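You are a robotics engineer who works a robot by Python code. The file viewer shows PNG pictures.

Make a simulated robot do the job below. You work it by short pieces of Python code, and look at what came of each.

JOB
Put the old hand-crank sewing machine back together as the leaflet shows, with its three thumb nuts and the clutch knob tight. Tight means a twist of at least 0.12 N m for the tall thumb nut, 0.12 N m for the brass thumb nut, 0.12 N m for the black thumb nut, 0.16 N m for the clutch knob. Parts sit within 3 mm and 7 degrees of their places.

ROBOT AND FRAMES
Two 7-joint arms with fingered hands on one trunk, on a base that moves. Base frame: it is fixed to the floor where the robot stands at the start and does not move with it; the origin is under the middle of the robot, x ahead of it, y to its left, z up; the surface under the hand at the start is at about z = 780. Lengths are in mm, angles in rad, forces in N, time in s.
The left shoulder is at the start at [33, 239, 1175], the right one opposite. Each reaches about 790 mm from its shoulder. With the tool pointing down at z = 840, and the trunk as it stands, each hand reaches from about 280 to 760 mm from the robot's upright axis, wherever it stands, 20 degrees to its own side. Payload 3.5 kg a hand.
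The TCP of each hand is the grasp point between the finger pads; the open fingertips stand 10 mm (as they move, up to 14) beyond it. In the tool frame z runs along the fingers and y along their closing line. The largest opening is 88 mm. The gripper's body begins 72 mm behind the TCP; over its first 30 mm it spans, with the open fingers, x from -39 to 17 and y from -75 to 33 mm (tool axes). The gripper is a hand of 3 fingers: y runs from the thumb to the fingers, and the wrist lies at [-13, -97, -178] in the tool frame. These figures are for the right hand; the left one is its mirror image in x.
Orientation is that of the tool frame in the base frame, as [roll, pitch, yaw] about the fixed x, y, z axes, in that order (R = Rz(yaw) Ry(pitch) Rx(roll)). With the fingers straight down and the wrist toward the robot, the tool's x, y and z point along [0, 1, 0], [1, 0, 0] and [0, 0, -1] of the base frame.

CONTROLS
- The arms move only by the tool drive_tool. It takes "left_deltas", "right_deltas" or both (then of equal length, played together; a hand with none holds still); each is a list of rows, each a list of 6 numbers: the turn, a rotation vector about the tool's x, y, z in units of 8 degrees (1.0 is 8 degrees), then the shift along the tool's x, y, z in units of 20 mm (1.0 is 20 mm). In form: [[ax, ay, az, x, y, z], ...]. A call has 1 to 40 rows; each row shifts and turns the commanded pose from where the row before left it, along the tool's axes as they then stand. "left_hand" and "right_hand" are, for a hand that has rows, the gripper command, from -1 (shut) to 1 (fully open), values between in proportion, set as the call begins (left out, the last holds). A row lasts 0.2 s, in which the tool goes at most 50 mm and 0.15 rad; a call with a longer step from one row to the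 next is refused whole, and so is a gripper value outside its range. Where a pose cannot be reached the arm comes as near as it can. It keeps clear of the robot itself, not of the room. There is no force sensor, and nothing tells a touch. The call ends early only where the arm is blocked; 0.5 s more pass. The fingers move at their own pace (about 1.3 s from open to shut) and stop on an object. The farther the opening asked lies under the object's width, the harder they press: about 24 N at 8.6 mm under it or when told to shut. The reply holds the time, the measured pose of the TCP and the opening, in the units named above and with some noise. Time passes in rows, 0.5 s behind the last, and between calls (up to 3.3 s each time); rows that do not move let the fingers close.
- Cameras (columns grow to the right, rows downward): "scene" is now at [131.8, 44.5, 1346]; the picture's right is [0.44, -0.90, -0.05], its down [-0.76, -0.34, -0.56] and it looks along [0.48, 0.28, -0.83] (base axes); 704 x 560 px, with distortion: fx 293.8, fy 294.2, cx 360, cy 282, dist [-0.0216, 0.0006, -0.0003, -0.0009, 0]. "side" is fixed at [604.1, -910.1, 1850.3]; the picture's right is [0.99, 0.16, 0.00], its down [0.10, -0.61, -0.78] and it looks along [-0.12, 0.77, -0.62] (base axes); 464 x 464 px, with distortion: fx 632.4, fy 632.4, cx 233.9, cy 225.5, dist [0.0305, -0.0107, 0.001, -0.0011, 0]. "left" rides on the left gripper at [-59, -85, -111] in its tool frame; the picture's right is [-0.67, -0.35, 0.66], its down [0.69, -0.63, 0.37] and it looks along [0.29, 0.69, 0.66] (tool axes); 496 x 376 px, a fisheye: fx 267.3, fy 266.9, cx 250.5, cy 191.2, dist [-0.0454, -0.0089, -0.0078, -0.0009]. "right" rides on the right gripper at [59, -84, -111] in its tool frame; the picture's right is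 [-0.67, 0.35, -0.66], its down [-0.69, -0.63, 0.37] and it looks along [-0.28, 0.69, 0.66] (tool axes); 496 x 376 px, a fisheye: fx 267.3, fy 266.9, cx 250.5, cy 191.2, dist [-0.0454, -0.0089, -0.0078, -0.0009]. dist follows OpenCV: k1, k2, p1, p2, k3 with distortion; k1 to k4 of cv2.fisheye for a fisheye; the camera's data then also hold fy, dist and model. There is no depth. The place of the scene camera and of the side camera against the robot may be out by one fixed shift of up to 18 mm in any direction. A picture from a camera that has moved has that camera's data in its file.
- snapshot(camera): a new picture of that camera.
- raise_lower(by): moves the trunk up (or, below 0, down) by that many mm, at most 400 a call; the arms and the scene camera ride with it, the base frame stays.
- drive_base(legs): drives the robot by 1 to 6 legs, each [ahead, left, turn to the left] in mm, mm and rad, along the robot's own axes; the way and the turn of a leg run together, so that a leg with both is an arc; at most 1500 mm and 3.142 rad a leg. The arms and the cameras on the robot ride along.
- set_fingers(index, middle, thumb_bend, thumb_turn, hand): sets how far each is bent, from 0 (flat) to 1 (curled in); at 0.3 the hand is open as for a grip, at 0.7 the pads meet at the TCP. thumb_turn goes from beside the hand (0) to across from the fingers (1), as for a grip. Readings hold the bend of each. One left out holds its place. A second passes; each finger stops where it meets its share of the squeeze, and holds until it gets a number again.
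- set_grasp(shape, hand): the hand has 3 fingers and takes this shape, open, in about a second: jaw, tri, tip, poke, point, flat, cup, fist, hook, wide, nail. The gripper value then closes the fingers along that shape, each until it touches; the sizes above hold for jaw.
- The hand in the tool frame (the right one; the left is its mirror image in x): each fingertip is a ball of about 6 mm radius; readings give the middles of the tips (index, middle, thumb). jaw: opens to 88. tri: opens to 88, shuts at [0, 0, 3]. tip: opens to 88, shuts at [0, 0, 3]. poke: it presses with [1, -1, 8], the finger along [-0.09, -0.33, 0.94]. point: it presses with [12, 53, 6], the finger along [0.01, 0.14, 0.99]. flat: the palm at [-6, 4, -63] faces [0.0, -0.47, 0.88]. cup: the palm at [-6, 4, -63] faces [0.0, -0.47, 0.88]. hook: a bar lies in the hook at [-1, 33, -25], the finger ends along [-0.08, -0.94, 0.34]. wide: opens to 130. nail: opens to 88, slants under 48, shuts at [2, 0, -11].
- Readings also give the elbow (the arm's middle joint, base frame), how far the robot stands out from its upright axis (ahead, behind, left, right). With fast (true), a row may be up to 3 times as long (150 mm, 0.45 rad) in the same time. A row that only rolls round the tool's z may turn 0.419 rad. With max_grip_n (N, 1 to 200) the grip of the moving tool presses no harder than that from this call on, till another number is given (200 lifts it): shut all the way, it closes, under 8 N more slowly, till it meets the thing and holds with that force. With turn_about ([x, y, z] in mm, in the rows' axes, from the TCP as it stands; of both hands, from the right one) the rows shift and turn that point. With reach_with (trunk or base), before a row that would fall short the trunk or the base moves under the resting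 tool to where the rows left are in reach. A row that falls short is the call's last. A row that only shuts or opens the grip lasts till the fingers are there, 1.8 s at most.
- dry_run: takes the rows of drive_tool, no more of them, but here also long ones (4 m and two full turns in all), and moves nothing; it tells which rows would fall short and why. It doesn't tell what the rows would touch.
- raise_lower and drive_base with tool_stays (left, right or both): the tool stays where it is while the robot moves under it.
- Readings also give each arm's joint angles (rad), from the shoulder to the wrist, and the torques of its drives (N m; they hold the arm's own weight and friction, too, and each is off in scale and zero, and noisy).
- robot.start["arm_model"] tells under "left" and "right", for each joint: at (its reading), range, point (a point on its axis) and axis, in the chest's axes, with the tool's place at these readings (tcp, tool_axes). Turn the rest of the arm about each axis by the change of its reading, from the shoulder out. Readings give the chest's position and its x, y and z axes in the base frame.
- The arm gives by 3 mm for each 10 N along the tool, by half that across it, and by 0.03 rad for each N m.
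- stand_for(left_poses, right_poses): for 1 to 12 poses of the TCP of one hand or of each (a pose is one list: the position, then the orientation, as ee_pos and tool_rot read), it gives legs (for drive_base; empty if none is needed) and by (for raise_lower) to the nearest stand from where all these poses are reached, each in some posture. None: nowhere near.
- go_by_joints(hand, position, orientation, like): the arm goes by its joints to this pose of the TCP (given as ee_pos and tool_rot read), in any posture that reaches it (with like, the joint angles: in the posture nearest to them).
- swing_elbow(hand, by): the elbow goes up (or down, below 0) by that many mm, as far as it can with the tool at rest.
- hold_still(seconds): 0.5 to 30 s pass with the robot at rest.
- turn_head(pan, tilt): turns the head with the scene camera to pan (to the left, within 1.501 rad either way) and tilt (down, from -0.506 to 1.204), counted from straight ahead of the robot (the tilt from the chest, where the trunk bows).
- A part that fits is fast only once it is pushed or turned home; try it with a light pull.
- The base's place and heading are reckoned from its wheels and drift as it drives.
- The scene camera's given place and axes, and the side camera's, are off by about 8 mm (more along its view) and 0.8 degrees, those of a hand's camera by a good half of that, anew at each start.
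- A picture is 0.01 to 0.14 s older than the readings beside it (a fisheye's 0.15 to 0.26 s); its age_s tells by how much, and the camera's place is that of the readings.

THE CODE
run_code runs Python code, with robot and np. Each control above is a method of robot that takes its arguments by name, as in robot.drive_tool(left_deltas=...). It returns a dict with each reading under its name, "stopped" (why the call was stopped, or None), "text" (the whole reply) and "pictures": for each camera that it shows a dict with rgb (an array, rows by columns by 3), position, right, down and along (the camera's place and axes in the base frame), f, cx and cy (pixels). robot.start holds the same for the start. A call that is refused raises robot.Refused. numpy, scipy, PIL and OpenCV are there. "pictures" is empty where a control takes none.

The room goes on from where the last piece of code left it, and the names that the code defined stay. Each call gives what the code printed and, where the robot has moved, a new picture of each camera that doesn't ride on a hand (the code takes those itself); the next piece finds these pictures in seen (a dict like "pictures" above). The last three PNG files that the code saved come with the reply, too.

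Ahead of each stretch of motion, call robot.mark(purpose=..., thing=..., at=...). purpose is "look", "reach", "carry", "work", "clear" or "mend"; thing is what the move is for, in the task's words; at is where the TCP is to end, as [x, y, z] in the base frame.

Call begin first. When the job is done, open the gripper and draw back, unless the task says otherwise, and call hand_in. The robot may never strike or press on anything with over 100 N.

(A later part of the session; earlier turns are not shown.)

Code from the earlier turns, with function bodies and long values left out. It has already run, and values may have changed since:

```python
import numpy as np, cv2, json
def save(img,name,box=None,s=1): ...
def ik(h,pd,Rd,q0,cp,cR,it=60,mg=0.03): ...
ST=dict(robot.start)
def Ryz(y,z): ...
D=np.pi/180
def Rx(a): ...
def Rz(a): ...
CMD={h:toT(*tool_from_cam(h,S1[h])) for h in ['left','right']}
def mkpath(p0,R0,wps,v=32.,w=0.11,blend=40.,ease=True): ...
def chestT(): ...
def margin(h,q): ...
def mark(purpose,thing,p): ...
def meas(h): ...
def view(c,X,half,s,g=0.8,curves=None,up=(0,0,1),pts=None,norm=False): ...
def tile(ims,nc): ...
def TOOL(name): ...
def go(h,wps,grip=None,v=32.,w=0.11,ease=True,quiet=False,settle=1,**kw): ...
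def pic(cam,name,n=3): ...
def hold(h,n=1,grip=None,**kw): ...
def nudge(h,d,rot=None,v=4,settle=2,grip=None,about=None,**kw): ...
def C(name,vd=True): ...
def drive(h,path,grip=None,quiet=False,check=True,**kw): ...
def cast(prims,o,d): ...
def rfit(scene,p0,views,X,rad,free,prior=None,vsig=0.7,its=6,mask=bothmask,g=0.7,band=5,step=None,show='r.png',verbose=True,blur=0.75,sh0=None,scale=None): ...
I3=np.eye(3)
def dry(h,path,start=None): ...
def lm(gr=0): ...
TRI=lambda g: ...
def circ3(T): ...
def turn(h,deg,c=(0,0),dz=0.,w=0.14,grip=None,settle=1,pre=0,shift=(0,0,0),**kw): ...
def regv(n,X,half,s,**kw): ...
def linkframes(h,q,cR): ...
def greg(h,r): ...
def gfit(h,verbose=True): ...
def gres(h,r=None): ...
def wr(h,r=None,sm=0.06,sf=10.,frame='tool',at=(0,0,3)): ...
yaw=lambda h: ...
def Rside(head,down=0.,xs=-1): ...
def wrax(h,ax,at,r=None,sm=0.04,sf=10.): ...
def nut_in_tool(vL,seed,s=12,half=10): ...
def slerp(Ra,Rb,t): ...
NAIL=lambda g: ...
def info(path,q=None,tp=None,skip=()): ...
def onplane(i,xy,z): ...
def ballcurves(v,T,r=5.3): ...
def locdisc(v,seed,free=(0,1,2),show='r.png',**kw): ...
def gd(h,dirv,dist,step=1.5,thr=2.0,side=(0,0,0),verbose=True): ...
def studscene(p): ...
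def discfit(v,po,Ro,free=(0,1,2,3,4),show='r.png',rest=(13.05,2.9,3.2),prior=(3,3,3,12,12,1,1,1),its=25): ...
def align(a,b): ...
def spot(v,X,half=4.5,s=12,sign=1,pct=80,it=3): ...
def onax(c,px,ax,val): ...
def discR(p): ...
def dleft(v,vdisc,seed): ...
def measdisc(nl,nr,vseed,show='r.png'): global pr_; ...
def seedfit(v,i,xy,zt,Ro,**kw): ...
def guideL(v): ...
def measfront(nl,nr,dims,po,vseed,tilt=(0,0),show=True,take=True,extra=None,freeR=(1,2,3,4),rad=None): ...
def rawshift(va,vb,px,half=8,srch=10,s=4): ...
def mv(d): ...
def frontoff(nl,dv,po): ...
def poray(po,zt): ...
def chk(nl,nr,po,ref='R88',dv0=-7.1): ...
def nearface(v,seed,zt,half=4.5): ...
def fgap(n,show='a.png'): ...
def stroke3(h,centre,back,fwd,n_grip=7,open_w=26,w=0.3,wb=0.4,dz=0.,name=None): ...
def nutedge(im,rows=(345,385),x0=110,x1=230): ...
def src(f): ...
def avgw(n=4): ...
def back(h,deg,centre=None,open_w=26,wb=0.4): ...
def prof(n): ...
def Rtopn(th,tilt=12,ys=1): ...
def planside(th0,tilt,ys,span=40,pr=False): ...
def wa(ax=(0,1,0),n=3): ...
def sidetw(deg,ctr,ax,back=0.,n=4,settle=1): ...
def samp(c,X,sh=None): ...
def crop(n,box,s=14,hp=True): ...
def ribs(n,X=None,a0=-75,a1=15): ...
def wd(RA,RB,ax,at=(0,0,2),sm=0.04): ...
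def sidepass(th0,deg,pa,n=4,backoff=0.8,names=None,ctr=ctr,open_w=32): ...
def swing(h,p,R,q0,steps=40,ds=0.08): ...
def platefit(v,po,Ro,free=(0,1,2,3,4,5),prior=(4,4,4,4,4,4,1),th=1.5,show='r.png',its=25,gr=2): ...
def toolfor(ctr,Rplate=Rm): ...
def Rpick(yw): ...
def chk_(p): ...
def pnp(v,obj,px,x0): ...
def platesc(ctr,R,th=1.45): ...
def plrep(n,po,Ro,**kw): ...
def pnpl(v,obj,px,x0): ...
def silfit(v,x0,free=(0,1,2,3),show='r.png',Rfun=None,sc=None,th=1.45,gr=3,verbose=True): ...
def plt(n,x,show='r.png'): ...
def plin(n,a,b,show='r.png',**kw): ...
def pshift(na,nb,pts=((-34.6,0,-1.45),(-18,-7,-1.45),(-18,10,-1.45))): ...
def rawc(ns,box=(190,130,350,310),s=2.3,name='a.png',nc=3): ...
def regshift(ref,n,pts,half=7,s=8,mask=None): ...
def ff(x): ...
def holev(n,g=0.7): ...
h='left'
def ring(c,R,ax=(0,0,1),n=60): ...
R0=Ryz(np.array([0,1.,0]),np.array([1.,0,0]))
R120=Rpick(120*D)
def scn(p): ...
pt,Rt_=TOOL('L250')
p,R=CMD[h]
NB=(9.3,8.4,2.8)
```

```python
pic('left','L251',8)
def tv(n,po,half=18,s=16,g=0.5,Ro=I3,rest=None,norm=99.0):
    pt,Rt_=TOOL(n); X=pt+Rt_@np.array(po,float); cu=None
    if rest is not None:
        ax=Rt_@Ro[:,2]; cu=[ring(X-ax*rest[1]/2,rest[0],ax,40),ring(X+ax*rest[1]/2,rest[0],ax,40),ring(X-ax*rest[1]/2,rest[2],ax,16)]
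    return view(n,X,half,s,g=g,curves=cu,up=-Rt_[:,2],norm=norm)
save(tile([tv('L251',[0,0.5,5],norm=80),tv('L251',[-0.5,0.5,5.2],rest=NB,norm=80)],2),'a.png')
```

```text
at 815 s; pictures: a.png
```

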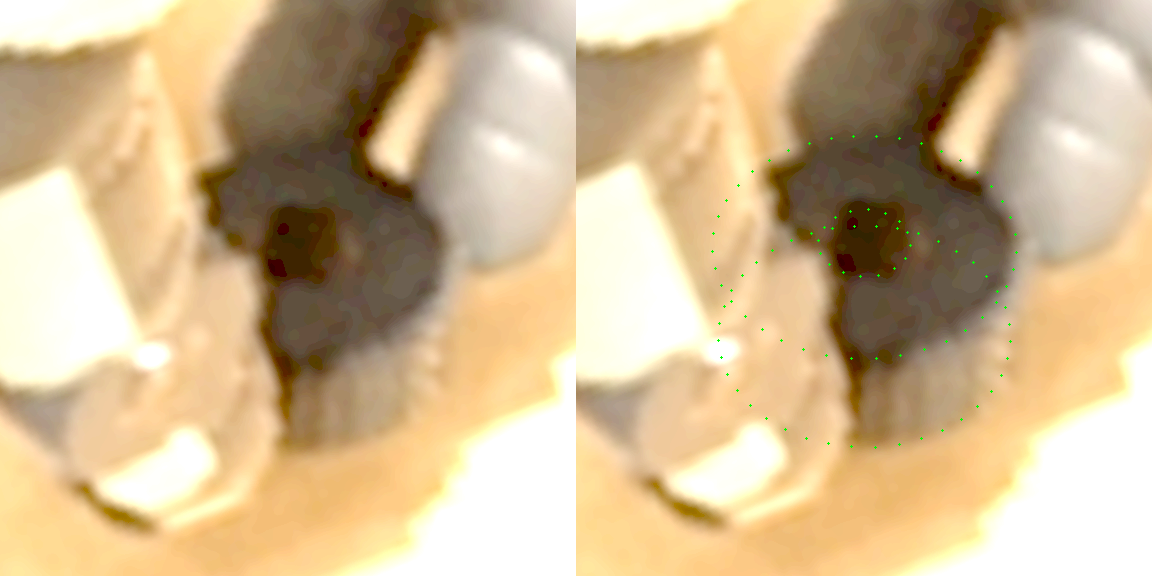

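```python
p,R=CMD[h]
wps=[([-425,388,850],R120,16),([-380,402,885],R120),([-200,460,935],slerp(R0,R120,0.7)),([-30,500,1005],slerp(R0,R120,0.22)),([52,520.2,1034.1],R0),([81.5,520.2,1034.1],R0,10)]
path=mkpath(p,R,wps,v=28,w=0.09); path+=[path[-1]]*2
qe=info(path,tp=ST['left_fingertips'])
mark('carry','black thumb nut',[81.5,520.2,1034.1])
drive(h,path)
print(ST['left_fingertips'],circ3(ST['left_fingertips']))
pic('left','L252',6); pic('scene','S31',6)
save(tile([tv('L252',[0,0.5,12],half=26,s=12,norm=95),view('S31',[105,521,1034],26,12)],2),'a.png')
```

```text
31 ok True [ 0.4   0.27 -0.23  1.9   1.37 -0.78  1.11] mg 0.31 (row 11, q4) min|q6| 0.78 elb [-205.  184.  904.]
clear: [('pinhi', (20.3, 'middle', 28)), ('tray', (26.9, 'thumb', 0)), ('head', (30.2, 'thumb', 28)), ('table', (31.9, 'thumb', 0))] | IK fail [] q end [ 0.397  0.274 -0.227  1.903  1.373 -0.785  1.11 ] mg 0.31
left t 821.9 pos [  82.266  519.832 1033.3  ] err [ 0.766 -0.368 -0.8  ] rot err deg [ 0.106  0.12  -0.069] w 11.4 q [0.396, 0.283, -0.237, 1.92, 1.356, -0.777, 1.126] elb [-208.  182.  903.] chest z 1178.3
[[-8.0, 13.1, 2.8], [7.4, 11.9, 3.1], [0.2, -13.1, 3.3]] (array([-1.21,  0.84]), 14.01)
at 822 s; pictures: scene, side, a.png
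```

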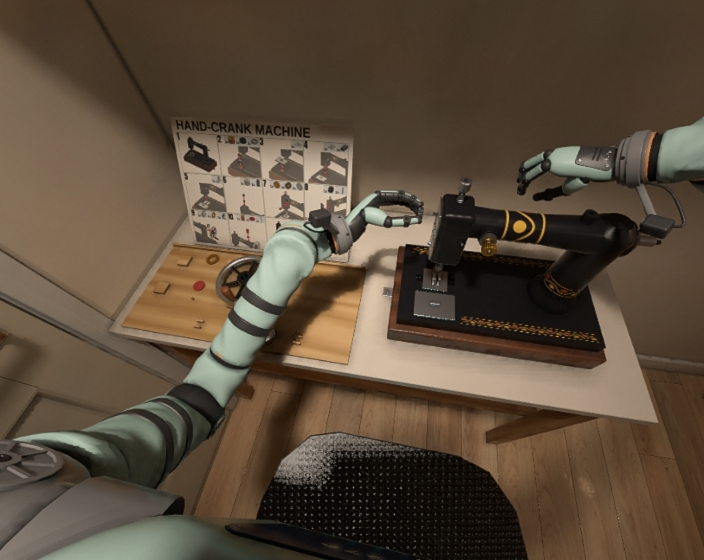

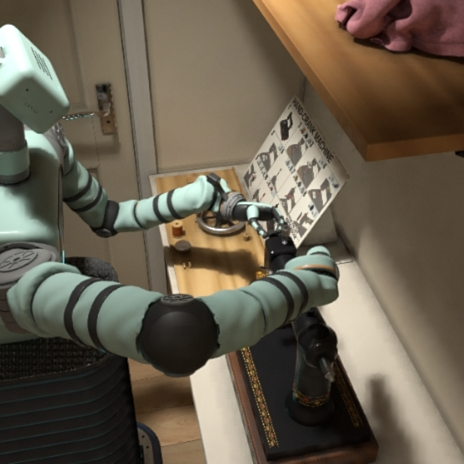

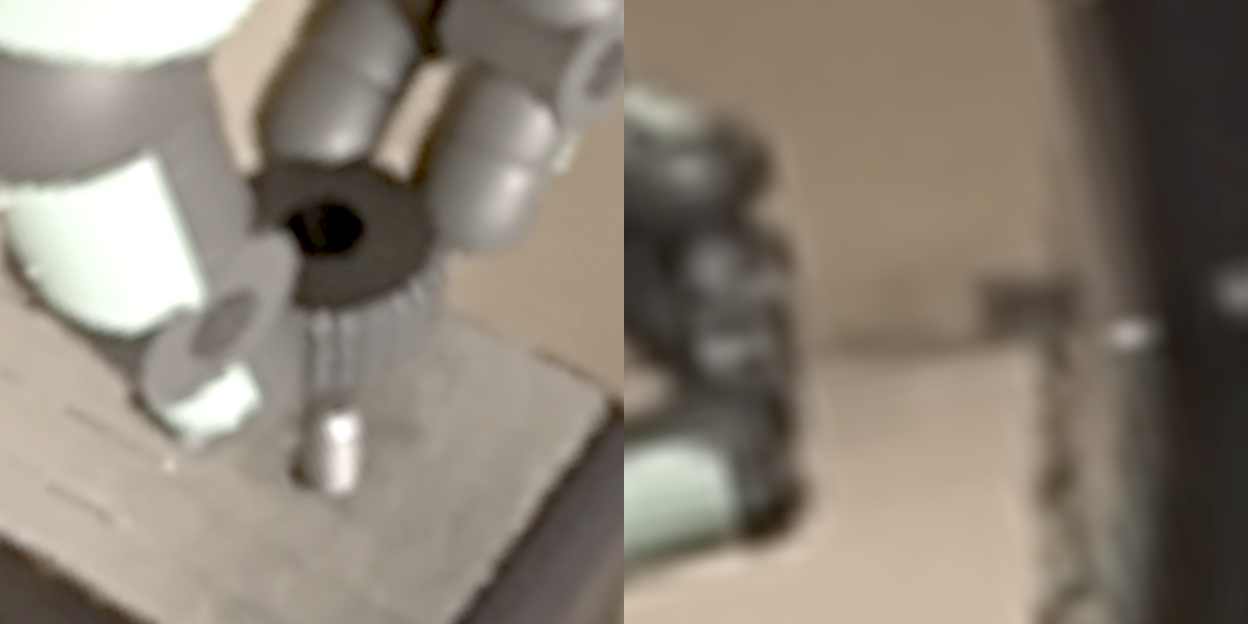

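```python
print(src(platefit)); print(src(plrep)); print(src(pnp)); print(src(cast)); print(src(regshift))
po,Ro=discfit('L252',[-0.5,0.5,5.2],I3,rest=NB,prior=(1.5,1.5,1,5,5,1,1,1))
print(TOOL('L252'))
```

```text
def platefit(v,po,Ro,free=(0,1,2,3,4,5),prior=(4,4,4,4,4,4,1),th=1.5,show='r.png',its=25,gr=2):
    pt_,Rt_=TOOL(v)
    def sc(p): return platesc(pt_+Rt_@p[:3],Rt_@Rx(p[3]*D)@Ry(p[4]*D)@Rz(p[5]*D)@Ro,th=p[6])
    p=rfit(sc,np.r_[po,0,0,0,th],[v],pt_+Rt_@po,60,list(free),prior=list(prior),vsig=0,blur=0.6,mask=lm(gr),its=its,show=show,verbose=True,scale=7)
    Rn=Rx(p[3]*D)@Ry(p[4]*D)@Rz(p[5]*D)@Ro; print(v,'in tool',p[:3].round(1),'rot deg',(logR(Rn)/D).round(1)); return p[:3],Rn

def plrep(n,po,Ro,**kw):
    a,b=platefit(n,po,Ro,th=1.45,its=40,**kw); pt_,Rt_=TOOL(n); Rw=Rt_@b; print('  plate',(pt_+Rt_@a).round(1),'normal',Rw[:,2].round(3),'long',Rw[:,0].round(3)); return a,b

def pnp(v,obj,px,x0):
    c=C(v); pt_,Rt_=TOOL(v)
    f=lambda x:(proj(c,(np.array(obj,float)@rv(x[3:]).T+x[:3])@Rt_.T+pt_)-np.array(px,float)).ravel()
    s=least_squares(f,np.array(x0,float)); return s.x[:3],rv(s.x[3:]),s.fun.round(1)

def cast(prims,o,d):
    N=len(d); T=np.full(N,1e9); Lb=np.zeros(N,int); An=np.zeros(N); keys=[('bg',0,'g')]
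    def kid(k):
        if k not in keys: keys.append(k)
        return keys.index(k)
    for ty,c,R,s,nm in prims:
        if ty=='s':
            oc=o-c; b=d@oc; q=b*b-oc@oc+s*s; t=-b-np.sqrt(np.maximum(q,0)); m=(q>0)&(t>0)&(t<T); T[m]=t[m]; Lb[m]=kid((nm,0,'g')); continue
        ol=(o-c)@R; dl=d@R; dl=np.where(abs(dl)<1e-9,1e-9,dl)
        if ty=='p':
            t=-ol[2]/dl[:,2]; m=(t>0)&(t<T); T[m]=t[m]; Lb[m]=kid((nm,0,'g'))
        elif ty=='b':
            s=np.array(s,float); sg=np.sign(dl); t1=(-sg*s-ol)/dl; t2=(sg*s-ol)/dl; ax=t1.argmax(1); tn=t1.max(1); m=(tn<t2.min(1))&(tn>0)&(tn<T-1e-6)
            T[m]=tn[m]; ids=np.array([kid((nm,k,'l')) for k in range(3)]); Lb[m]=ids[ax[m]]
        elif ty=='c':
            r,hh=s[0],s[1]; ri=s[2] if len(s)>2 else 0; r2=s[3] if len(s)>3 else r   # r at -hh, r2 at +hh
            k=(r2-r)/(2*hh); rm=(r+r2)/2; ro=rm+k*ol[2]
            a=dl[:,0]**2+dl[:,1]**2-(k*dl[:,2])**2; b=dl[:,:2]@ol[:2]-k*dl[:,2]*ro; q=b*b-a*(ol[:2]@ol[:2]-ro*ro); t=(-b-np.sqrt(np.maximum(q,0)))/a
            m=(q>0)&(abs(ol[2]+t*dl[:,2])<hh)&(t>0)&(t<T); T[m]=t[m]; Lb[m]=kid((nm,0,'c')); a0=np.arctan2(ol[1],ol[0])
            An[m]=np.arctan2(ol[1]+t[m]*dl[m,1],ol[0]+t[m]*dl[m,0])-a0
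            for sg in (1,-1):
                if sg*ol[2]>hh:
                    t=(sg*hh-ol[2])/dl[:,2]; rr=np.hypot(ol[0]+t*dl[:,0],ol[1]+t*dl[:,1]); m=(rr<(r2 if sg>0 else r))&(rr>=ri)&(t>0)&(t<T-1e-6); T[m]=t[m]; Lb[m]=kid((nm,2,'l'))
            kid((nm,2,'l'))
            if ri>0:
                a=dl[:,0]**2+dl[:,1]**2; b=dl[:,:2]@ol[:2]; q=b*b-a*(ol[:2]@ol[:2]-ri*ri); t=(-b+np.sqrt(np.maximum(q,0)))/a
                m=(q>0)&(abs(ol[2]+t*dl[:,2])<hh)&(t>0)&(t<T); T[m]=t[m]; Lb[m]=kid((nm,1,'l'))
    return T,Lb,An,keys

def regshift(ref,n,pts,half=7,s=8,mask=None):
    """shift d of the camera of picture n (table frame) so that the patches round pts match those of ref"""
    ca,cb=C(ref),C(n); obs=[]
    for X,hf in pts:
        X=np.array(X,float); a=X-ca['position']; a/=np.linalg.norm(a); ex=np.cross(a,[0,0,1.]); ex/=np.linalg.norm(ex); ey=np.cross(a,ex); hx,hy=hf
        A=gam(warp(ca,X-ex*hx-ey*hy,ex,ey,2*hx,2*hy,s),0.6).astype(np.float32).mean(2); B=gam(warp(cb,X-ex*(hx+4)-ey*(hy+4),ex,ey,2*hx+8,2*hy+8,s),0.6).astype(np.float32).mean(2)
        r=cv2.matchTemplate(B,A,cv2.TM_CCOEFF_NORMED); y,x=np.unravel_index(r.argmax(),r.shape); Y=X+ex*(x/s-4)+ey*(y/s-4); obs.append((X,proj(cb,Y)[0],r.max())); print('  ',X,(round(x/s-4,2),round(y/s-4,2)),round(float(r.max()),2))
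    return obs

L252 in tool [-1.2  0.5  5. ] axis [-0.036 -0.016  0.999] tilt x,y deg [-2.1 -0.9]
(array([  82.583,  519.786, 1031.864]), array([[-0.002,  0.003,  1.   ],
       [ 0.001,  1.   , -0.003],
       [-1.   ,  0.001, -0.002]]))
at 822 s; pictures: r.png
```

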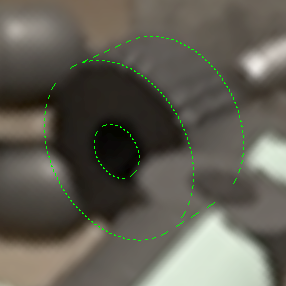

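```python
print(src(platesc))
print(TOOL('L248')[0],C('L248')['st']['left_ee_pos'])
Rpl=Ryz(np.array([0,1.,0]),np.array([1.,0,0]))
def scp(p):
    Rr=Rx(p[3]*D)@Rpl
    return platesc(np.array(p[:3]),Rr,th=1.45)+[('c',np.array([p[0]-1.45-p[6]/2,p[4],p[5]]),Rpl,(2.55,p[6]/2),'s')]
pp=rfit(scp,[117.5,520.5,999,0,520.5,1034.1,9.1],['L248'],[117,520.5,1000],60,[0,1,2,3,4,5],prior=[3,3,3,2,2,2,1],vsig=0,mask=lm(2),its=25,blur=0.6,scale=7,show='r.png')
pp2=rfit(scp,pp,['L252'],[117,520.5,1010],52,[0,1,2,4,5],prior=[3,3,3,2,2,2,1],vsig=0,mask=lambda c,X: lm(2)(c,X),its=25,blur=0.6,scale=8,show='r2.png')
```

```text
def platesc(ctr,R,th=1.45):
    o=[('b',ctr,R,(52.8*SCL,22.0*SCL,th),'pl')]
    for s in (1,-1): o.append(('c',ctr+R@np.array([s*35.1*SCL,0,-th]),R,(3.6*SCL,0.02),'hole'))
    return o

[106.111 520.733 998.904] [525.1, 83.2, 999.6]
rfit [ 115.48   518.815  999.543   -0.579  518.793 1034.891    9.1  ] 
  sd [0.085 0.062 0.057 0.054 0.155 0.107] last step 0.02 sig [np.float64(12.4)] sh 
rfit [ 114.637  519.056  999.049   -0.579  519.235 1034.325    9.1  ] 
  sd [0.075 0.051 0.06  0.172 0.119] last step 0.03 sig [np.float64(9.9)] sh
at 822 s; pictures: r.png, r2.png
```

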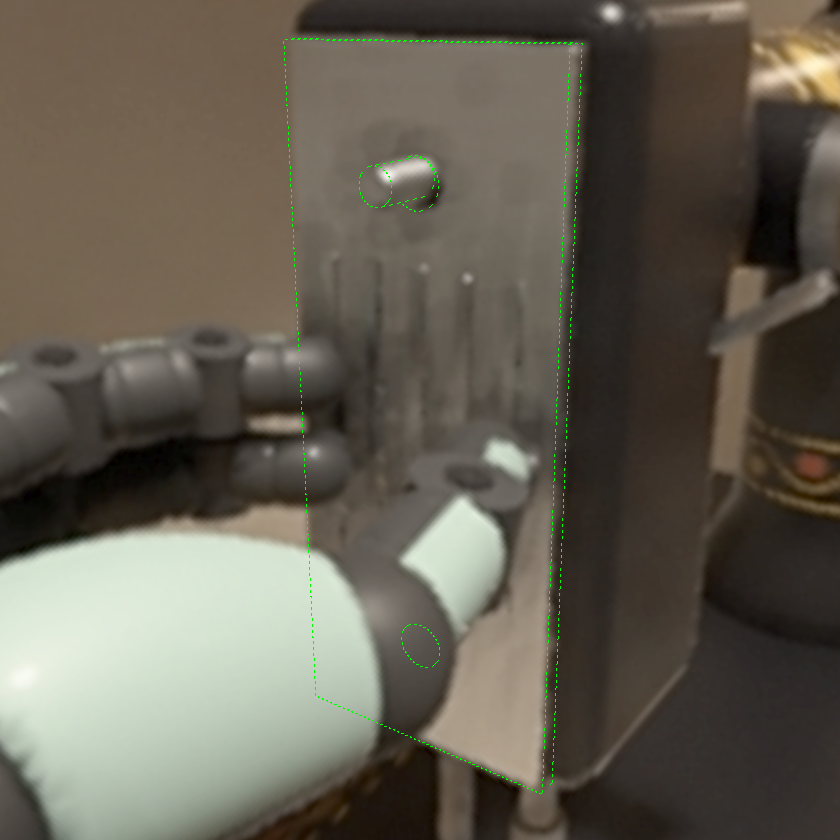

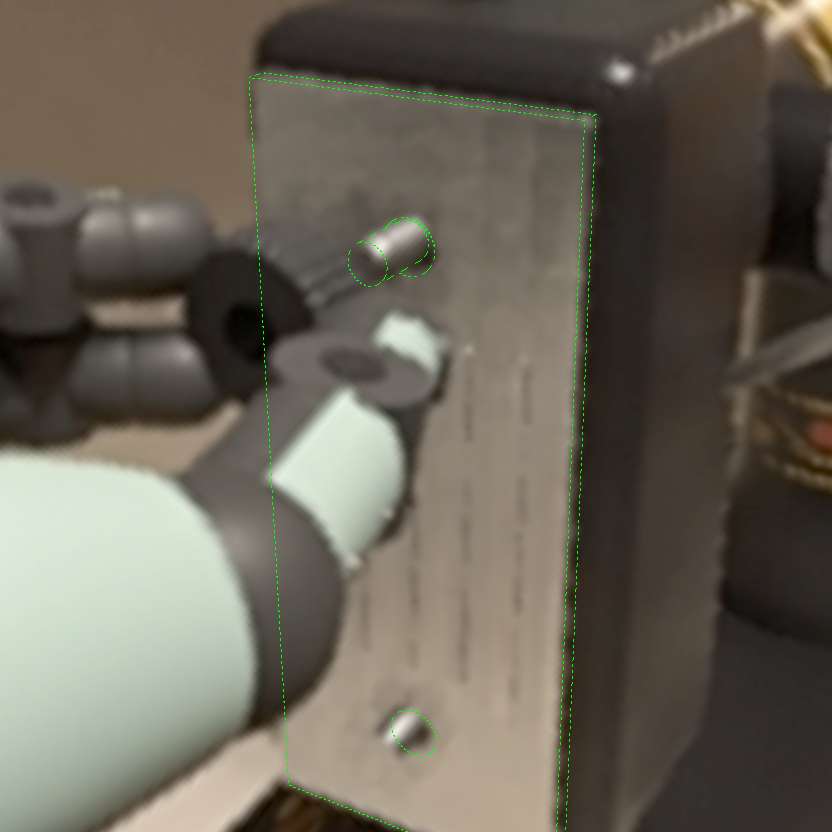

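```python
p,R=CMD[h]
mark('carry','black thumb nut',[99,519.8,1034.8])
go(h,[(p+[4,-0.4,0.7],R),(p+[11.5,-0.4,0.7],R)],v=4,ease=False,settle=2)
print(ST['left_fingertips'],wr(h,frame='table'))
pic('left','L253',6)
def nutvs(n,init,po=(-1.2,0.5,5.0)):
    pq=rfit(scp,init,[n],[117,520.5,1010],52,[0,1,2],prior=[3,3,3,2,2,2,1],vsig=0,mask=lambda c,X: lm(2)(c,X),its=25,blur=0.6,scale=8,show='r2.png',verbose=False)
    a,b=discfit(n,po,I3,rest=NB,prior=(1.5,1.5,0.7,4,4,1,1,1)); pt,Rt_=TOOL(n)
    stud=pq[:3]+[-1.45-9.1+0.8,0.18+0.6,35.28-0.4]; nut=pt+Rt_@(a+b[:,2]*4.2)
    print('plate',pq[:3].round(1),'stud tip',stud.round(1),'nut far face',nut.round(1),'stud-nut',(stud-nut).round(1),'TOOL',pt.round(1)); return stud,nut
s_,n_=nutvs('L253',pp2)
```

```text
left t 823.0 pos [  92.882  518.529 1034.9  ] err [-0.118 -1.271  0.1  ] rot err deg [ 0.106  0.12  -0.069] w 11.4 q [0.405, 0.258, -0.251, 1.92, 1.311, -0.778, 1.155] elb [-200.  184.  900.] chest z 1178.3
[[-8.0, 13.1, 2.8], [7.4, 11.9, 3.1], [0.2, -13.1, 3.3]] (array([-0.7, -0.6,  0.1]), array([-0.009,  0.001,  0.076]), 0.06)
L253 in tool [-0.9  0.9  5.4] axis [-0.036 -0.002  0.999] tilt x,y deg [-2.1 -0.1]
plate [115.6 519.1 999.7] stud tip [ 105.8  519.9 1034.6] nut far face [ 102.1  519.9 1035.1] stud-nut [ 3.7 -0.  -0.5] TOOL [  92.5  519.  1034.1]
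at 823 s; pictures: scene, side, r2.png, r.png
```

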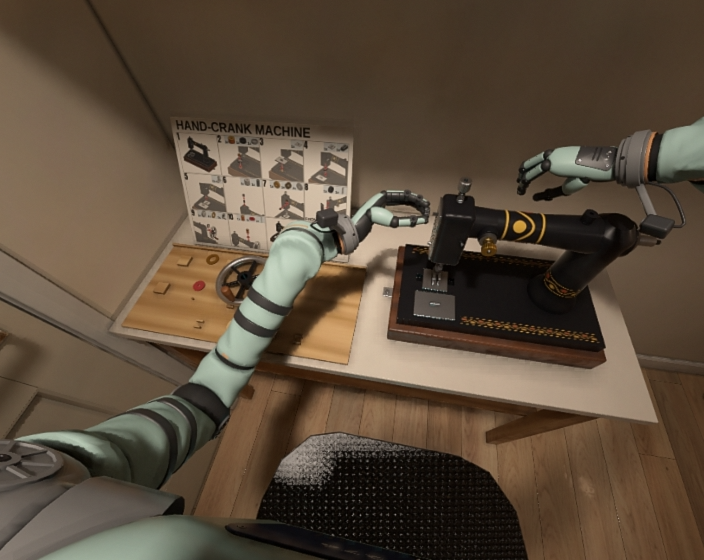

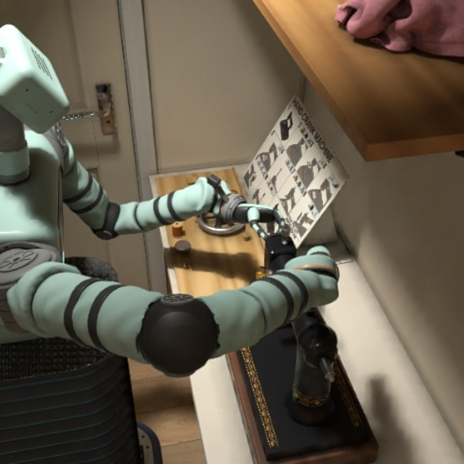

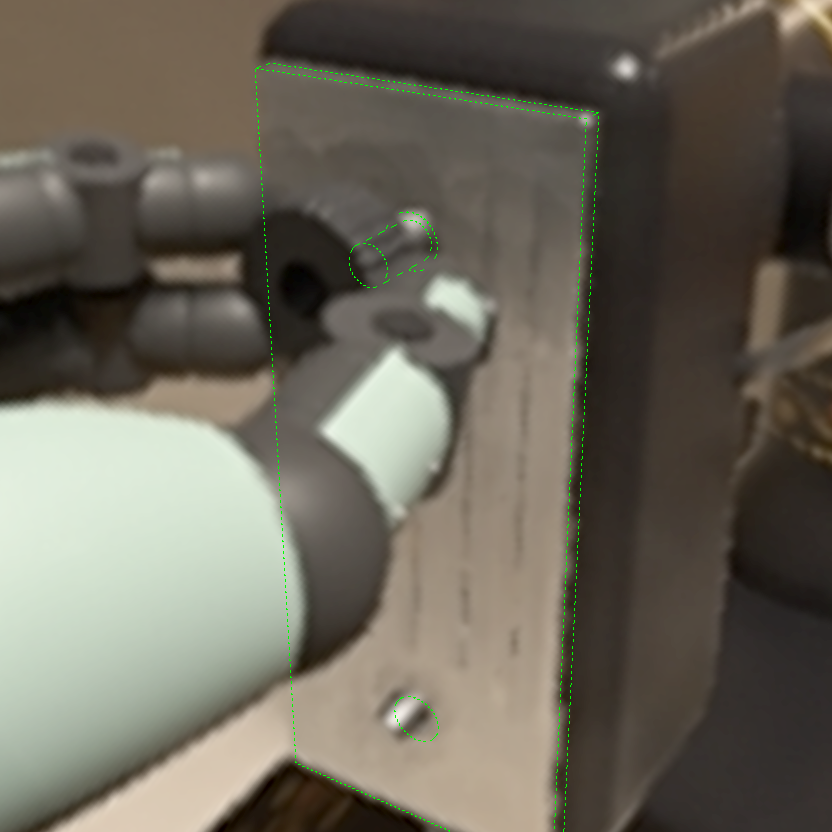

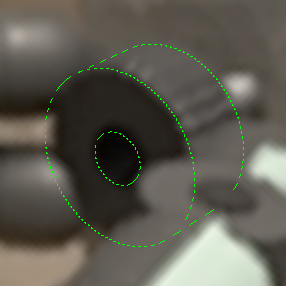

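```python
nudge(h,[3.2,0,-0.3],v=3,settle=0,quiet=True); print(wr(h,frame='table',sm=0.03)[0],meas(h)[0]-CMD[h][0])
r=gd(h,[1,0,0],7.5,step=1.5,thr=2.2)
pic('left','L254',6); s_,n_=nutvs('L254',pp2); print(ST['left_fingertips'])
```

```text
[-0.8  0.  -0.2] [ 0.417 -2.989 -0.3  ]
  s 1.5 cmd [  97.7  519.8 1034.5] err [-0.4 -2.3 -0.7] F [-1.6 -0.5 -0.2] [-8.0, 13.1, 2.8] [0.2, -13.1, 3.3]
  s 3.0 cmd [  99.2  519.8 1034.5] err [-1.4 -1.9 -0.4] F [-1.3  0.6 -0.4] [-8.0, 13.1, 2.8] [0.2, -13.1, 3.3]
  s 4.5 cmd [ 100.7  519.8 1034.5] err [-2.3 -0.6 -0.1] F [-3.3  0.3 -0.9] [-6.8, 12.0, 2.6] [0.2, -13.1, 3.3]
L254 in tool [-1.4 -0.   4.2] axis [-0.071  0.013  0.997] tilt x,y deg [-4.   0.7]
plate [ 117.   519.9 1000.1] stud tip [ 107.2  520.6 1035. ] nut far face [ 107.8  519.4 1036.1] stud-nut [-0.6  1.3 -1.2] TOOL [  99.4  519.3 1034.4]
[[-6.8, 12.0, 2.6], [7.4, 11.9, 3.1], [0.2, -13.1, 3.3]]
at 825 s; pictures: scene, side, r2.png, r.png
```

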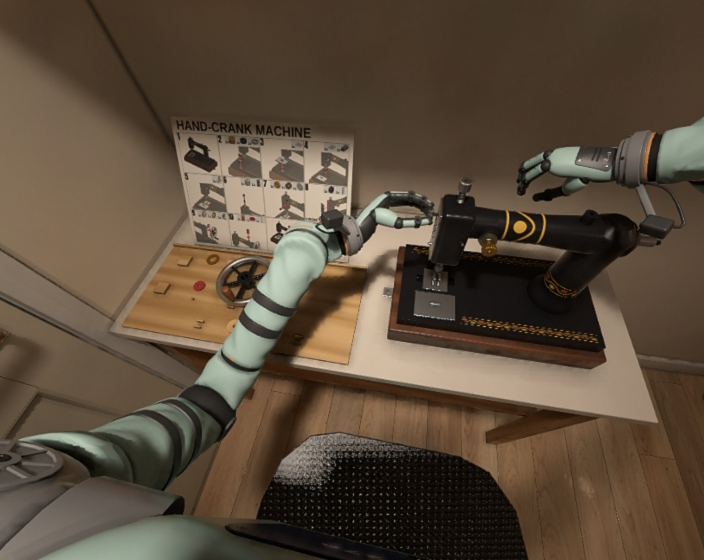

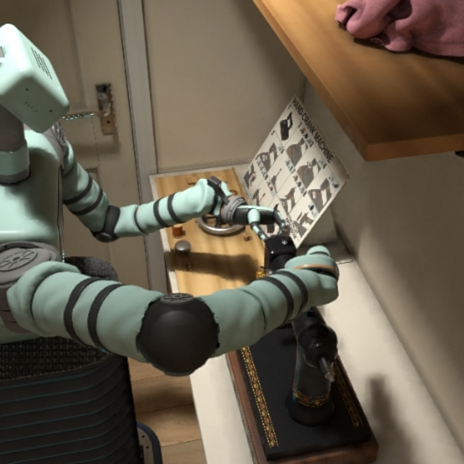

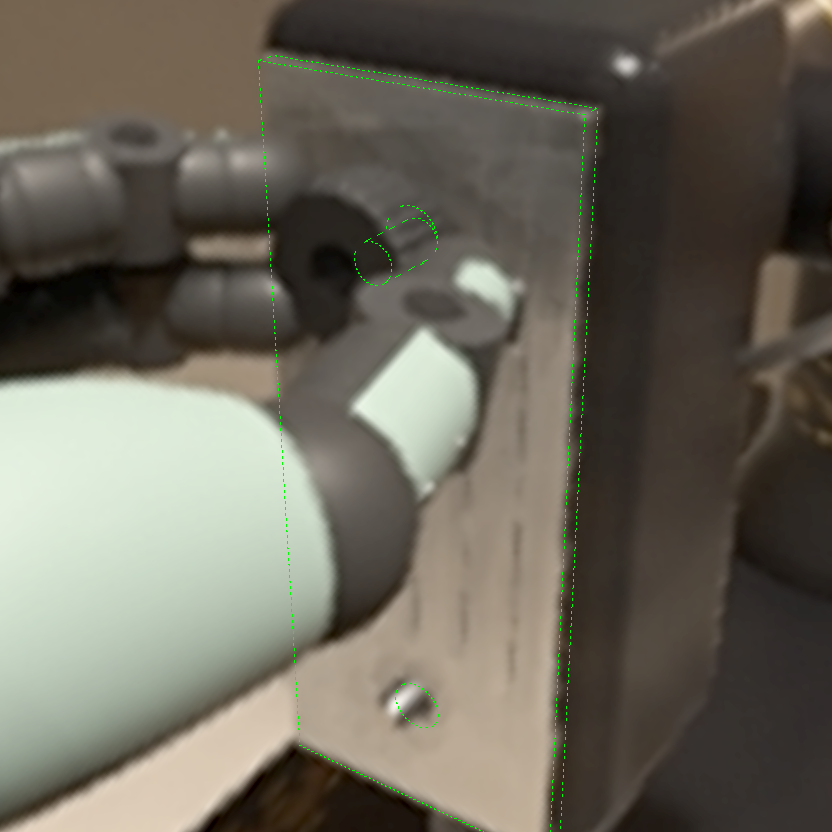

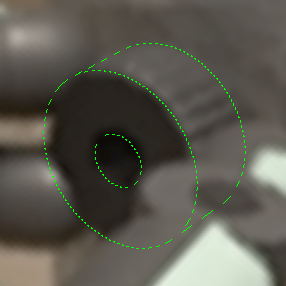

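```python
mark('work','black thumb nut',[102,520,1034.5])
turn(h,45,c=(-1.0,0.7),dz=0.8,w=0.1,settle=1)
print(ST['left_fingertips'],wr(h,frame='table',sm=0.03))
pic('left','L255',6); pic('scene','S32',6)
a,b=discfit('L255',(-1.0,0.7,5.2),I3,rest=NB,prior=(1.5,1.5,0.3,4,4,1,1,1))
save(tile([tv('L255',[0,0.5,10],half=26,s=12,norm=97),view('S32',[105,521,1034],26,12)],2),'a.png')
```

```text
left t 826.8 pos [ 101.19   520.759 1032.4  ] err [-0.31   0.047 -1.898] rot err deg [ 0.08   0.13  -0.015] w 11.7 q [0.429, 0.131, -0.188, 1.614, 2.302, -0.822, -0.49] elb [-163.  190.  898.] chest z 1177.7
[[-8.2, 13.3, 2.8], [7.4, 11.9, 3.1], [0.2, -13.1, 3.3]] (array([ 0.1,  1. , -1.6]), array([-0.002,  0.001, -0.035]), 0.051)
L255 in tool [-0.5  0.6  5.1] axis [-0.102  0.042  0.994] tilt x,y deg [-5.9  2.4]
at 827 s; pictures: scene, side, r.png, a.png
```

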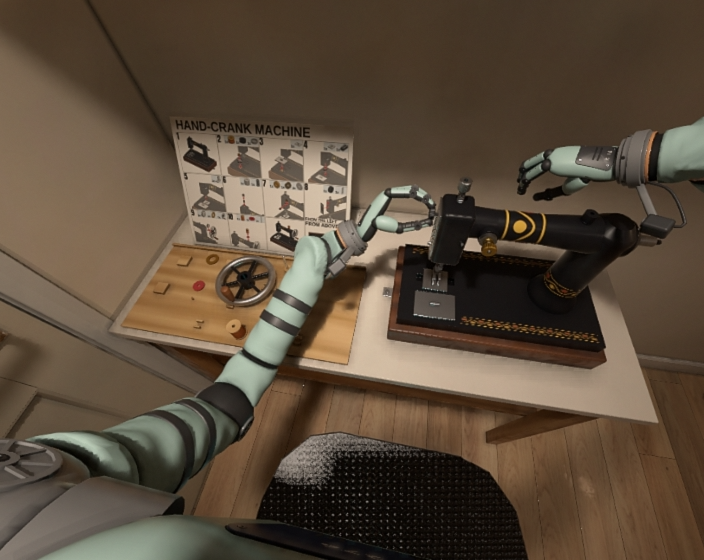

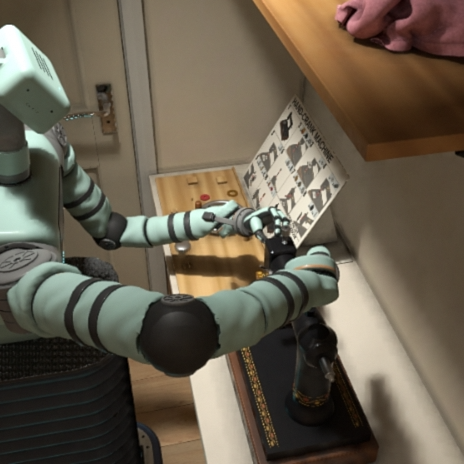

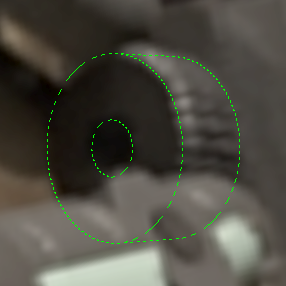

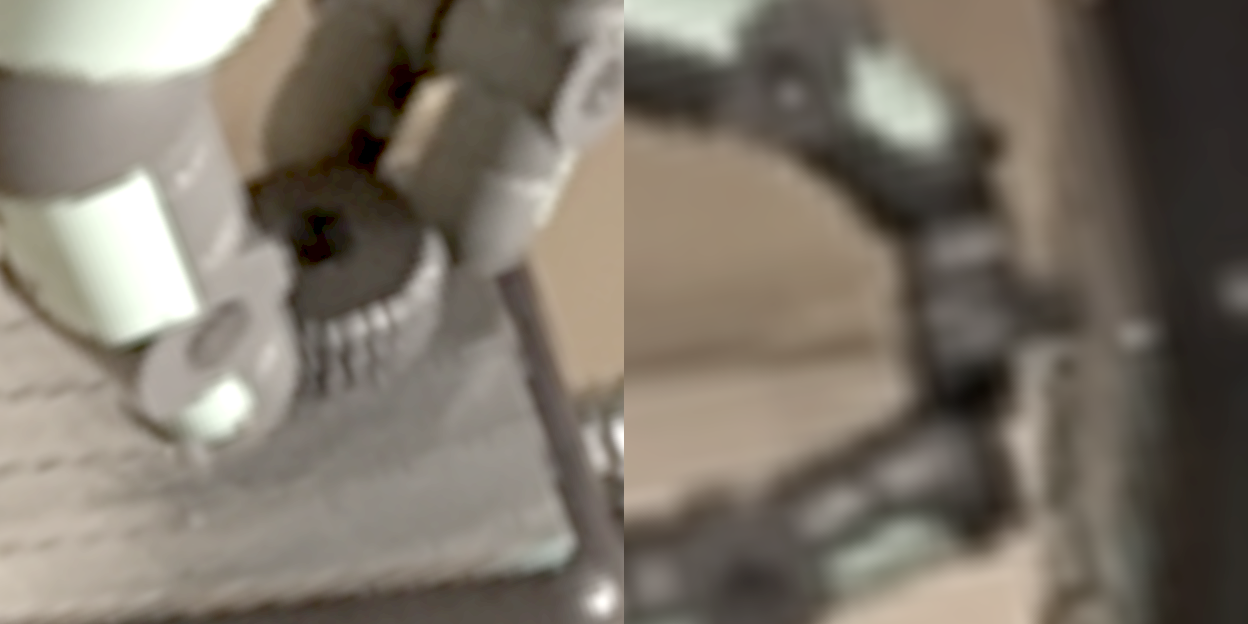

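```python
r=gd(h,[1,0,0],4.8,step=1.2,thr=2.0,side=(0,0,0.4))
pic('scene','S33',6)
save(tile([view('S32',[105,521,1034],26,12),view('S33',[105,521,1034],26,12)],2),'a.png')
```

```text
s 1.2 cmd [ 102.7  520.7 1034.7] err [ 0.2 -0.3 -1.6] F [ 0.3  1.9 -2.1] [-8.2, 13.3, 2.8] [0.2, -13.1, 3.3]
  s 2.4 cmd [ 103.9  520.7 1034.7] err [-0.6 -0.4 -1.1] F [-2.4  2.  -4.1] [-7.7, 12.0, 2.4] [0.2, -13.1, 3.3]
at 828 s; pictures: scene, side, a.png
```

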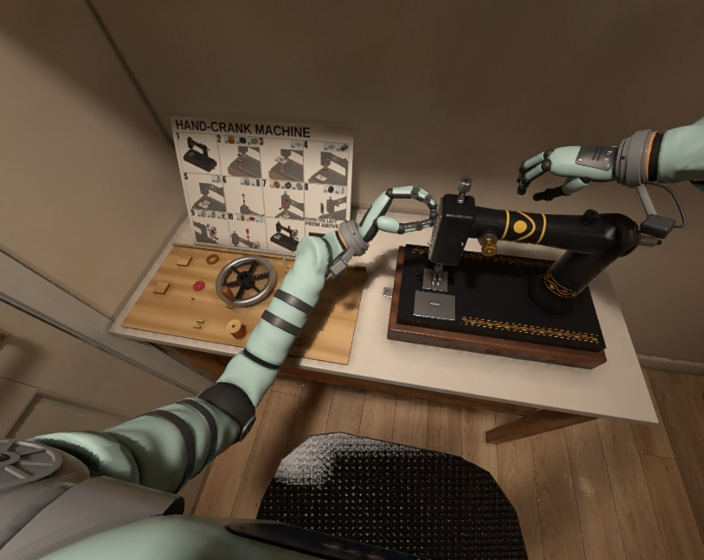

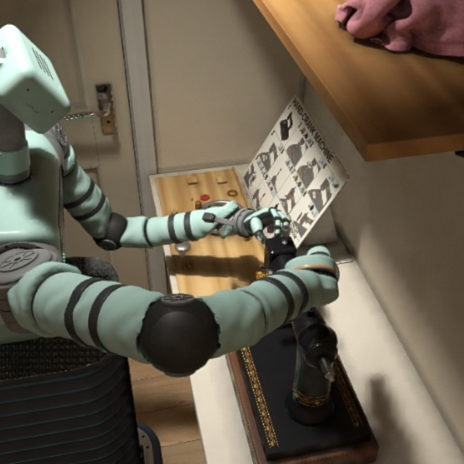

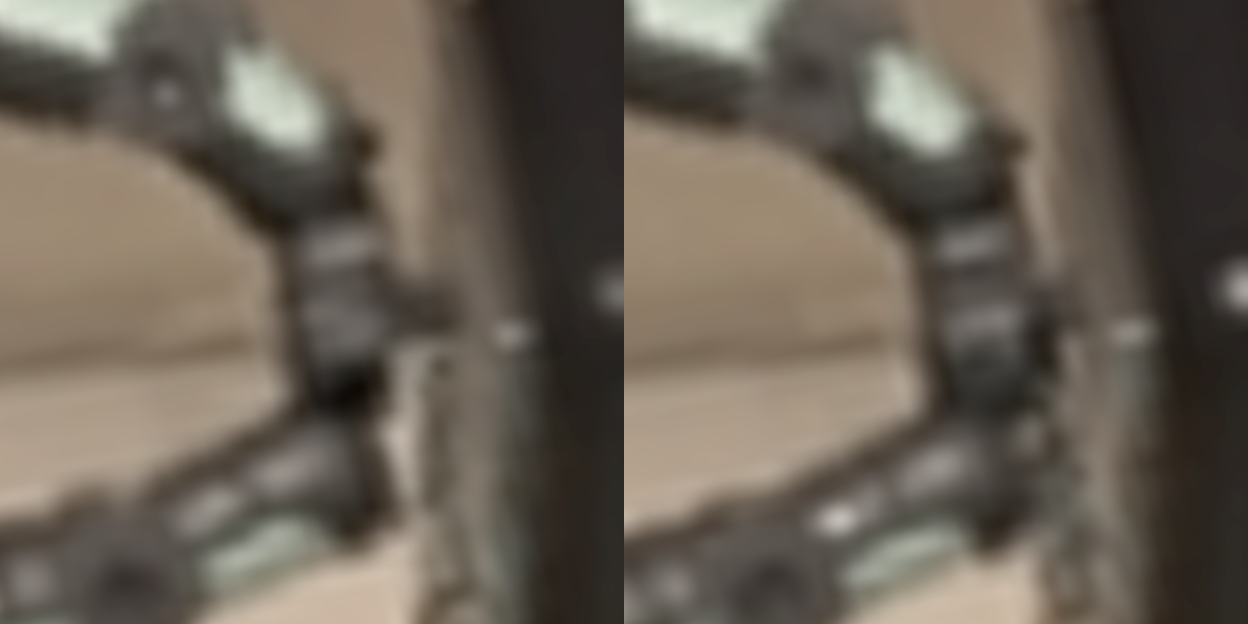

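```python
turn(h,50,c=(-0.7,0.6),dz=0.0,w=0.14,settle=1,shift=(0,0.3,-0.9))
print(ST['left_fingertips'],wr(h,frame='table',sm=0.03))
pic('scene','S34',6); pic('left','L256',4)
# check the back stroke and forward stroke
p,R=CMD[h]; ctr=np.array([102.6,520.7,1034.3])
pa=[(ctr,R@Rz(-a*D)) for a in np.linspace(0,175,12)[1:]]; pa+=pa[::-1][1:]+[(ctr,R)]
info(pa,tp=TRI(40),skip=('head','pinhi')); print(dry(h,pa))
save(tile([view('S33',[105,521,1034],26,12),view('S34',[105,521,1034],26,12)],2),'a.png')
```

```text
left t 829.9 pos [ 104.736  521.675 1034.9  ] err [ 0.836 -0.016  0.72 ] rot err deg [0.271 0.012 0.001] w 12.5 q [0.684, 0.012, 0.031, 1.152, 2.761, -1.703, -1.127] elb [-120.  257.  932.] chest z 1178.3
[[-7.7, 12.0, 2.4], [7.4, 11.9, 3.1], [-2.2, -14.3, 3.0]] (array([-1.2,  2.7, -1.7]), array([ 0.004,  0.002, -0.092]), 0.045)
22 ok True [ 1.24  0.65 -1.59  1.16  0.32  1.69  0.07] mg 0.03 (row 7, q5) min|q6| 0.12 elb [-233.  354. 1088.]
clear: [('topstud', (30.7, 'index', 2)), ('arm', (32.2, 'middle', 11)), ('pinlo', (33.7, 'middle', 10)), ('guide', (48.6, 'thumb', 18))] | IK fail [] q end [ 1.245  0.645 -1.594  1.163  0.32   1.691  0.067] mg 0.03
every row is in reach
at 830 s; pictures: scene, side, a.png
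```

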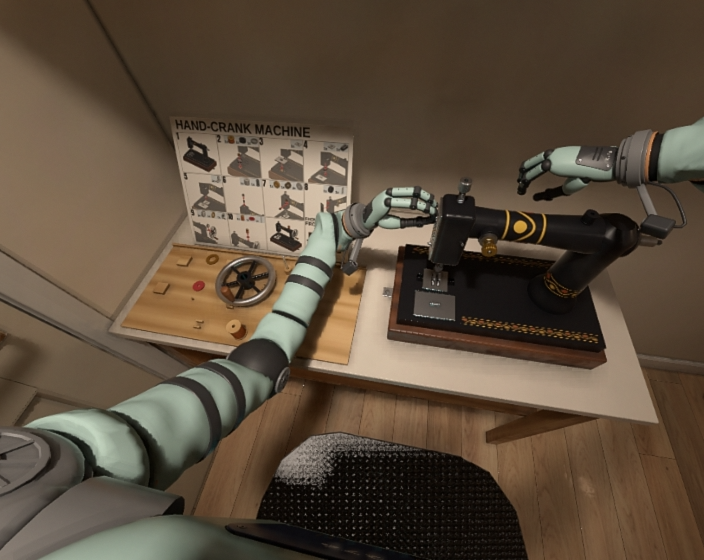

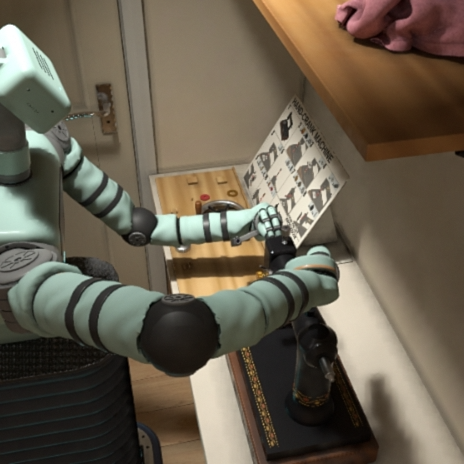

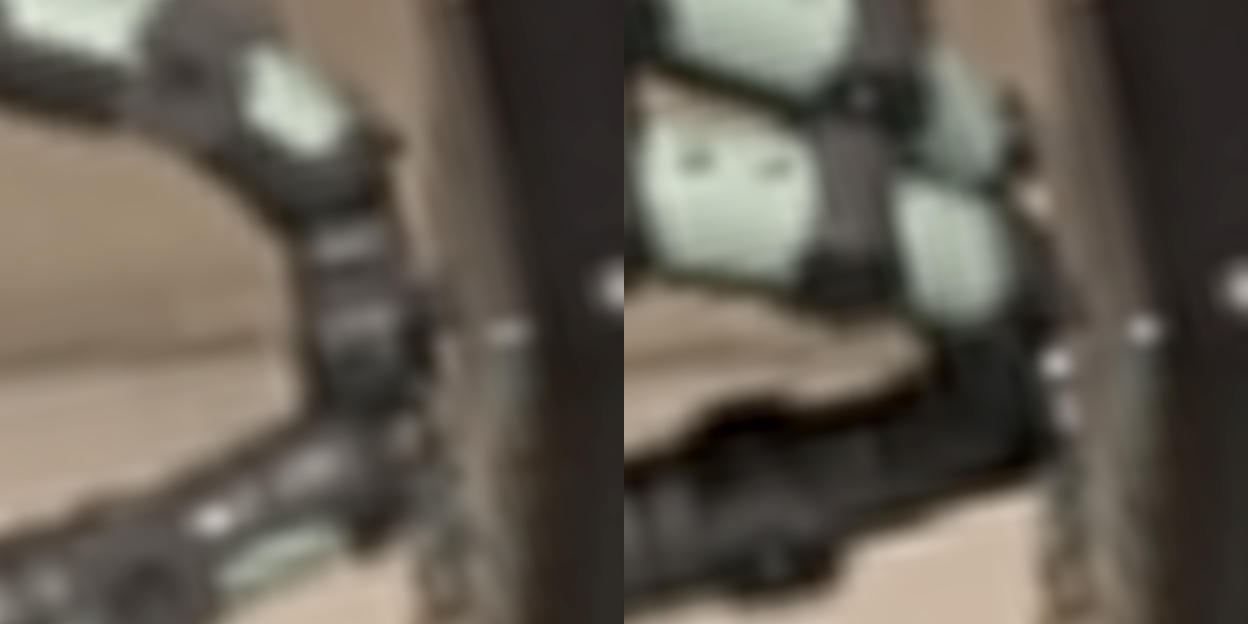

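```python
def cyc(q,a0,a1,cur,ncy=4,stb=0.3,stf=0.2,ctr=np.array([102.6,520.7,1034.3]),verbose=False):
    cp,cR=chestT(); out=[]
    for c in range(ncy):
        for (s,e,st) in ((cur,a0,stb),(a0,a1,stf)):
            n=int(np.ceil(abs(e-s)*D/0.05)); mq=9; mm=9; ok_=True; dq=0
            for a in np.linspace(s,e,n+1)[1:]:
                q2,ok,pts=ik('left',ctr,R0@Rz(a*D),q,cp,cR); dq=max(dq,np.abs(q2-q).max()/0.05); q=q2; mq=min(mq,abs(q[5])); mm=min(mm,margin('left',q).min()); ok_&=ok
            print('  to',e,ok_,q.round(2),'min q6 %.2f mg %.2f rate %.1f'%(mq,mm,dq),'elb',pts[3].round())
        cur=a1
    return q
q=np.array(ST['left_joint angles'])
for a0,a1 in ((-80,95),(-60,90),(0,95)):
    print(a0,a1); cyc(q,a0,a1,95)
```

```text
-80 95
  to -80 True [ 1.74  1.   -1.81  1.79  2.83 -0.42  1.83] min q6 0.00 mg 0.03 rate 3.4 elb [-286.  341. 1253.]
  to 95 True [ 1.24  0.65 -1.58  1.16  0.31  1.68  0.08] min q6 0.01 mg 0.07 rate 1.0 elb [-234.  353. 1086.]
  to -80 True [ 1.74  1.   -1.81  1.79  2.83 -0.42  1.83] min q6 0.01 mg 0.03 rate 1.0 elb [-286.  341. 1253.]
  to 95 True [ 1.24  0.65 -1.58  1.16  0.31  1.68  0.08] min q6 0.01 mg 0.07 rate 1.0 elb [-234.  353. 1086.]
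  to -80 True [ 1.74  1.   -1.81  1.79  2.83 -0.42  1.83] min q6 0.01 mg 0.03 rate 1.0 elb [-286.  341. 1253.]
  to 95 True [ 1.24  0.65 -1.58  1.16  0.31  1.68  0.08] min q6 0.01 mg 0.07 rate 1.0 elb [-234.  353. 1086.]
  to -80 True [ 1.74  1.   -1.81  1.79  2.83 -0.42  1.83] min q6 0.01 mg 0.03 rate 1.0 elb [-286.  341. 1253.]
  to 95 True [ 1.24  0.65 -1.58  1.16  0.31  1.68  0.08] min q6 0.01 mg 0.07 rate 1.0 elb [-234.  353. 1086.]
-60 90
  to -60 True [ 1.75  1.03 -1.87  1.91  2.83 -0.05  1.34] min q6 0.00 mg 0.03 rate 3.5 elb [-291.  337. 1254.]
  to 90 True [ 1.14  0.66 -1.42  1.21  0.27  1.54  0.24] min q6 0.00 mg 0.07 rate 1.2 elb [-244.  340. 1067.]
  to -60 True [ 1.75  1.03 -1.87  1.91  2.83 -0.05  1.34] min q6 0.00 mg 0.03 rate 1.5 elb [-291.  337. 1254.]
  to 90 True [ 1.14  0.66 -1.42  1.21  0.27  1.54  0.24] min q6 0.00 mg 0.07 rate 1.2 elb [-244.  340. 1067.]
  to -60 True [ 1.75  1.03 -1.87  1.91  2.83 -0.05  1.34] min q6 0.00 mg 0.03 rate 1.5 elb [-291.  337. 1254.]
  to 90 True [ 1.14  0.66 -1.42  1.21  0.27  1.54  0.24] min q6 0.00 mg 0.07 rate 1.2 elb [-244.  340. 1067.]
  to -60 True [ 1.75  1.03 -1.87  1.91  2.83 -0.05  1.34] min q6 0.00 mg 0.03 rate 1.5 elb [-291.  337. 1254.]
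  to 90 True [ 1.14  0.66 -1.42  1.21  0.27  1.54  0.24] min q6 0.00 mg 0.07 rate 1.2 elb [-244.  340. 1067.]
0 95
  to 0 True [ 0.95  0.92 -1.14  1.93  2.16  0.32  0.4 ] min q6 0.05 mg 0.11 rate 3.7 elb [-325.  290. 1069.]
  to 95 True [ 0.68  0.01  0.05  1.14  2.77 -1.72 -1.11] min q6 0.07 mg 0.10 rate 4.2 elb [-117.  257.  936.]
  to 0 True [ 0.49  0.47 -0.45  1.91  1.2  -0.5   1.31] min q6 0.12 mg 0.12 rate 6.6 elb [-248.  213.  932.]
  to 95 True [ 0.99  0.59 -1.1   1.16 -0.05  1.48  0.39] min q6 0.08 mg 0.62 rate 5.4 elb [-238.  322. 1028.]
  to 0 True [ 0.49  0.47 -0.45  1.91  1.2  -0.5   1.31] min q6 0.08 mg 0.61 rate 5.1 elb [-248.  213.  932.]
  to 95 True [ 0.99  0.59 -1.1   1.16 -0.05  1.48  0.39] min q6 0.08 mg 0.62 rate 5.3 elb [-238.  322. 1028.]
  to 0 True [ 0.49  0.47 -0.45  1.91  1.2  -0.5   1.31] min q6 0.08 mg 0.61 rate 5.1 elb [-248.  213.  932.]
  to 95 True [ 0.99  0.59 -1.1   1.16 -0.05  1.48  0.39] min q6 0.08 mg 0.62 rate 5.3 elb [-238.  322. 1028.]
at 830 s; pictures: none, as the robot has not moved
```

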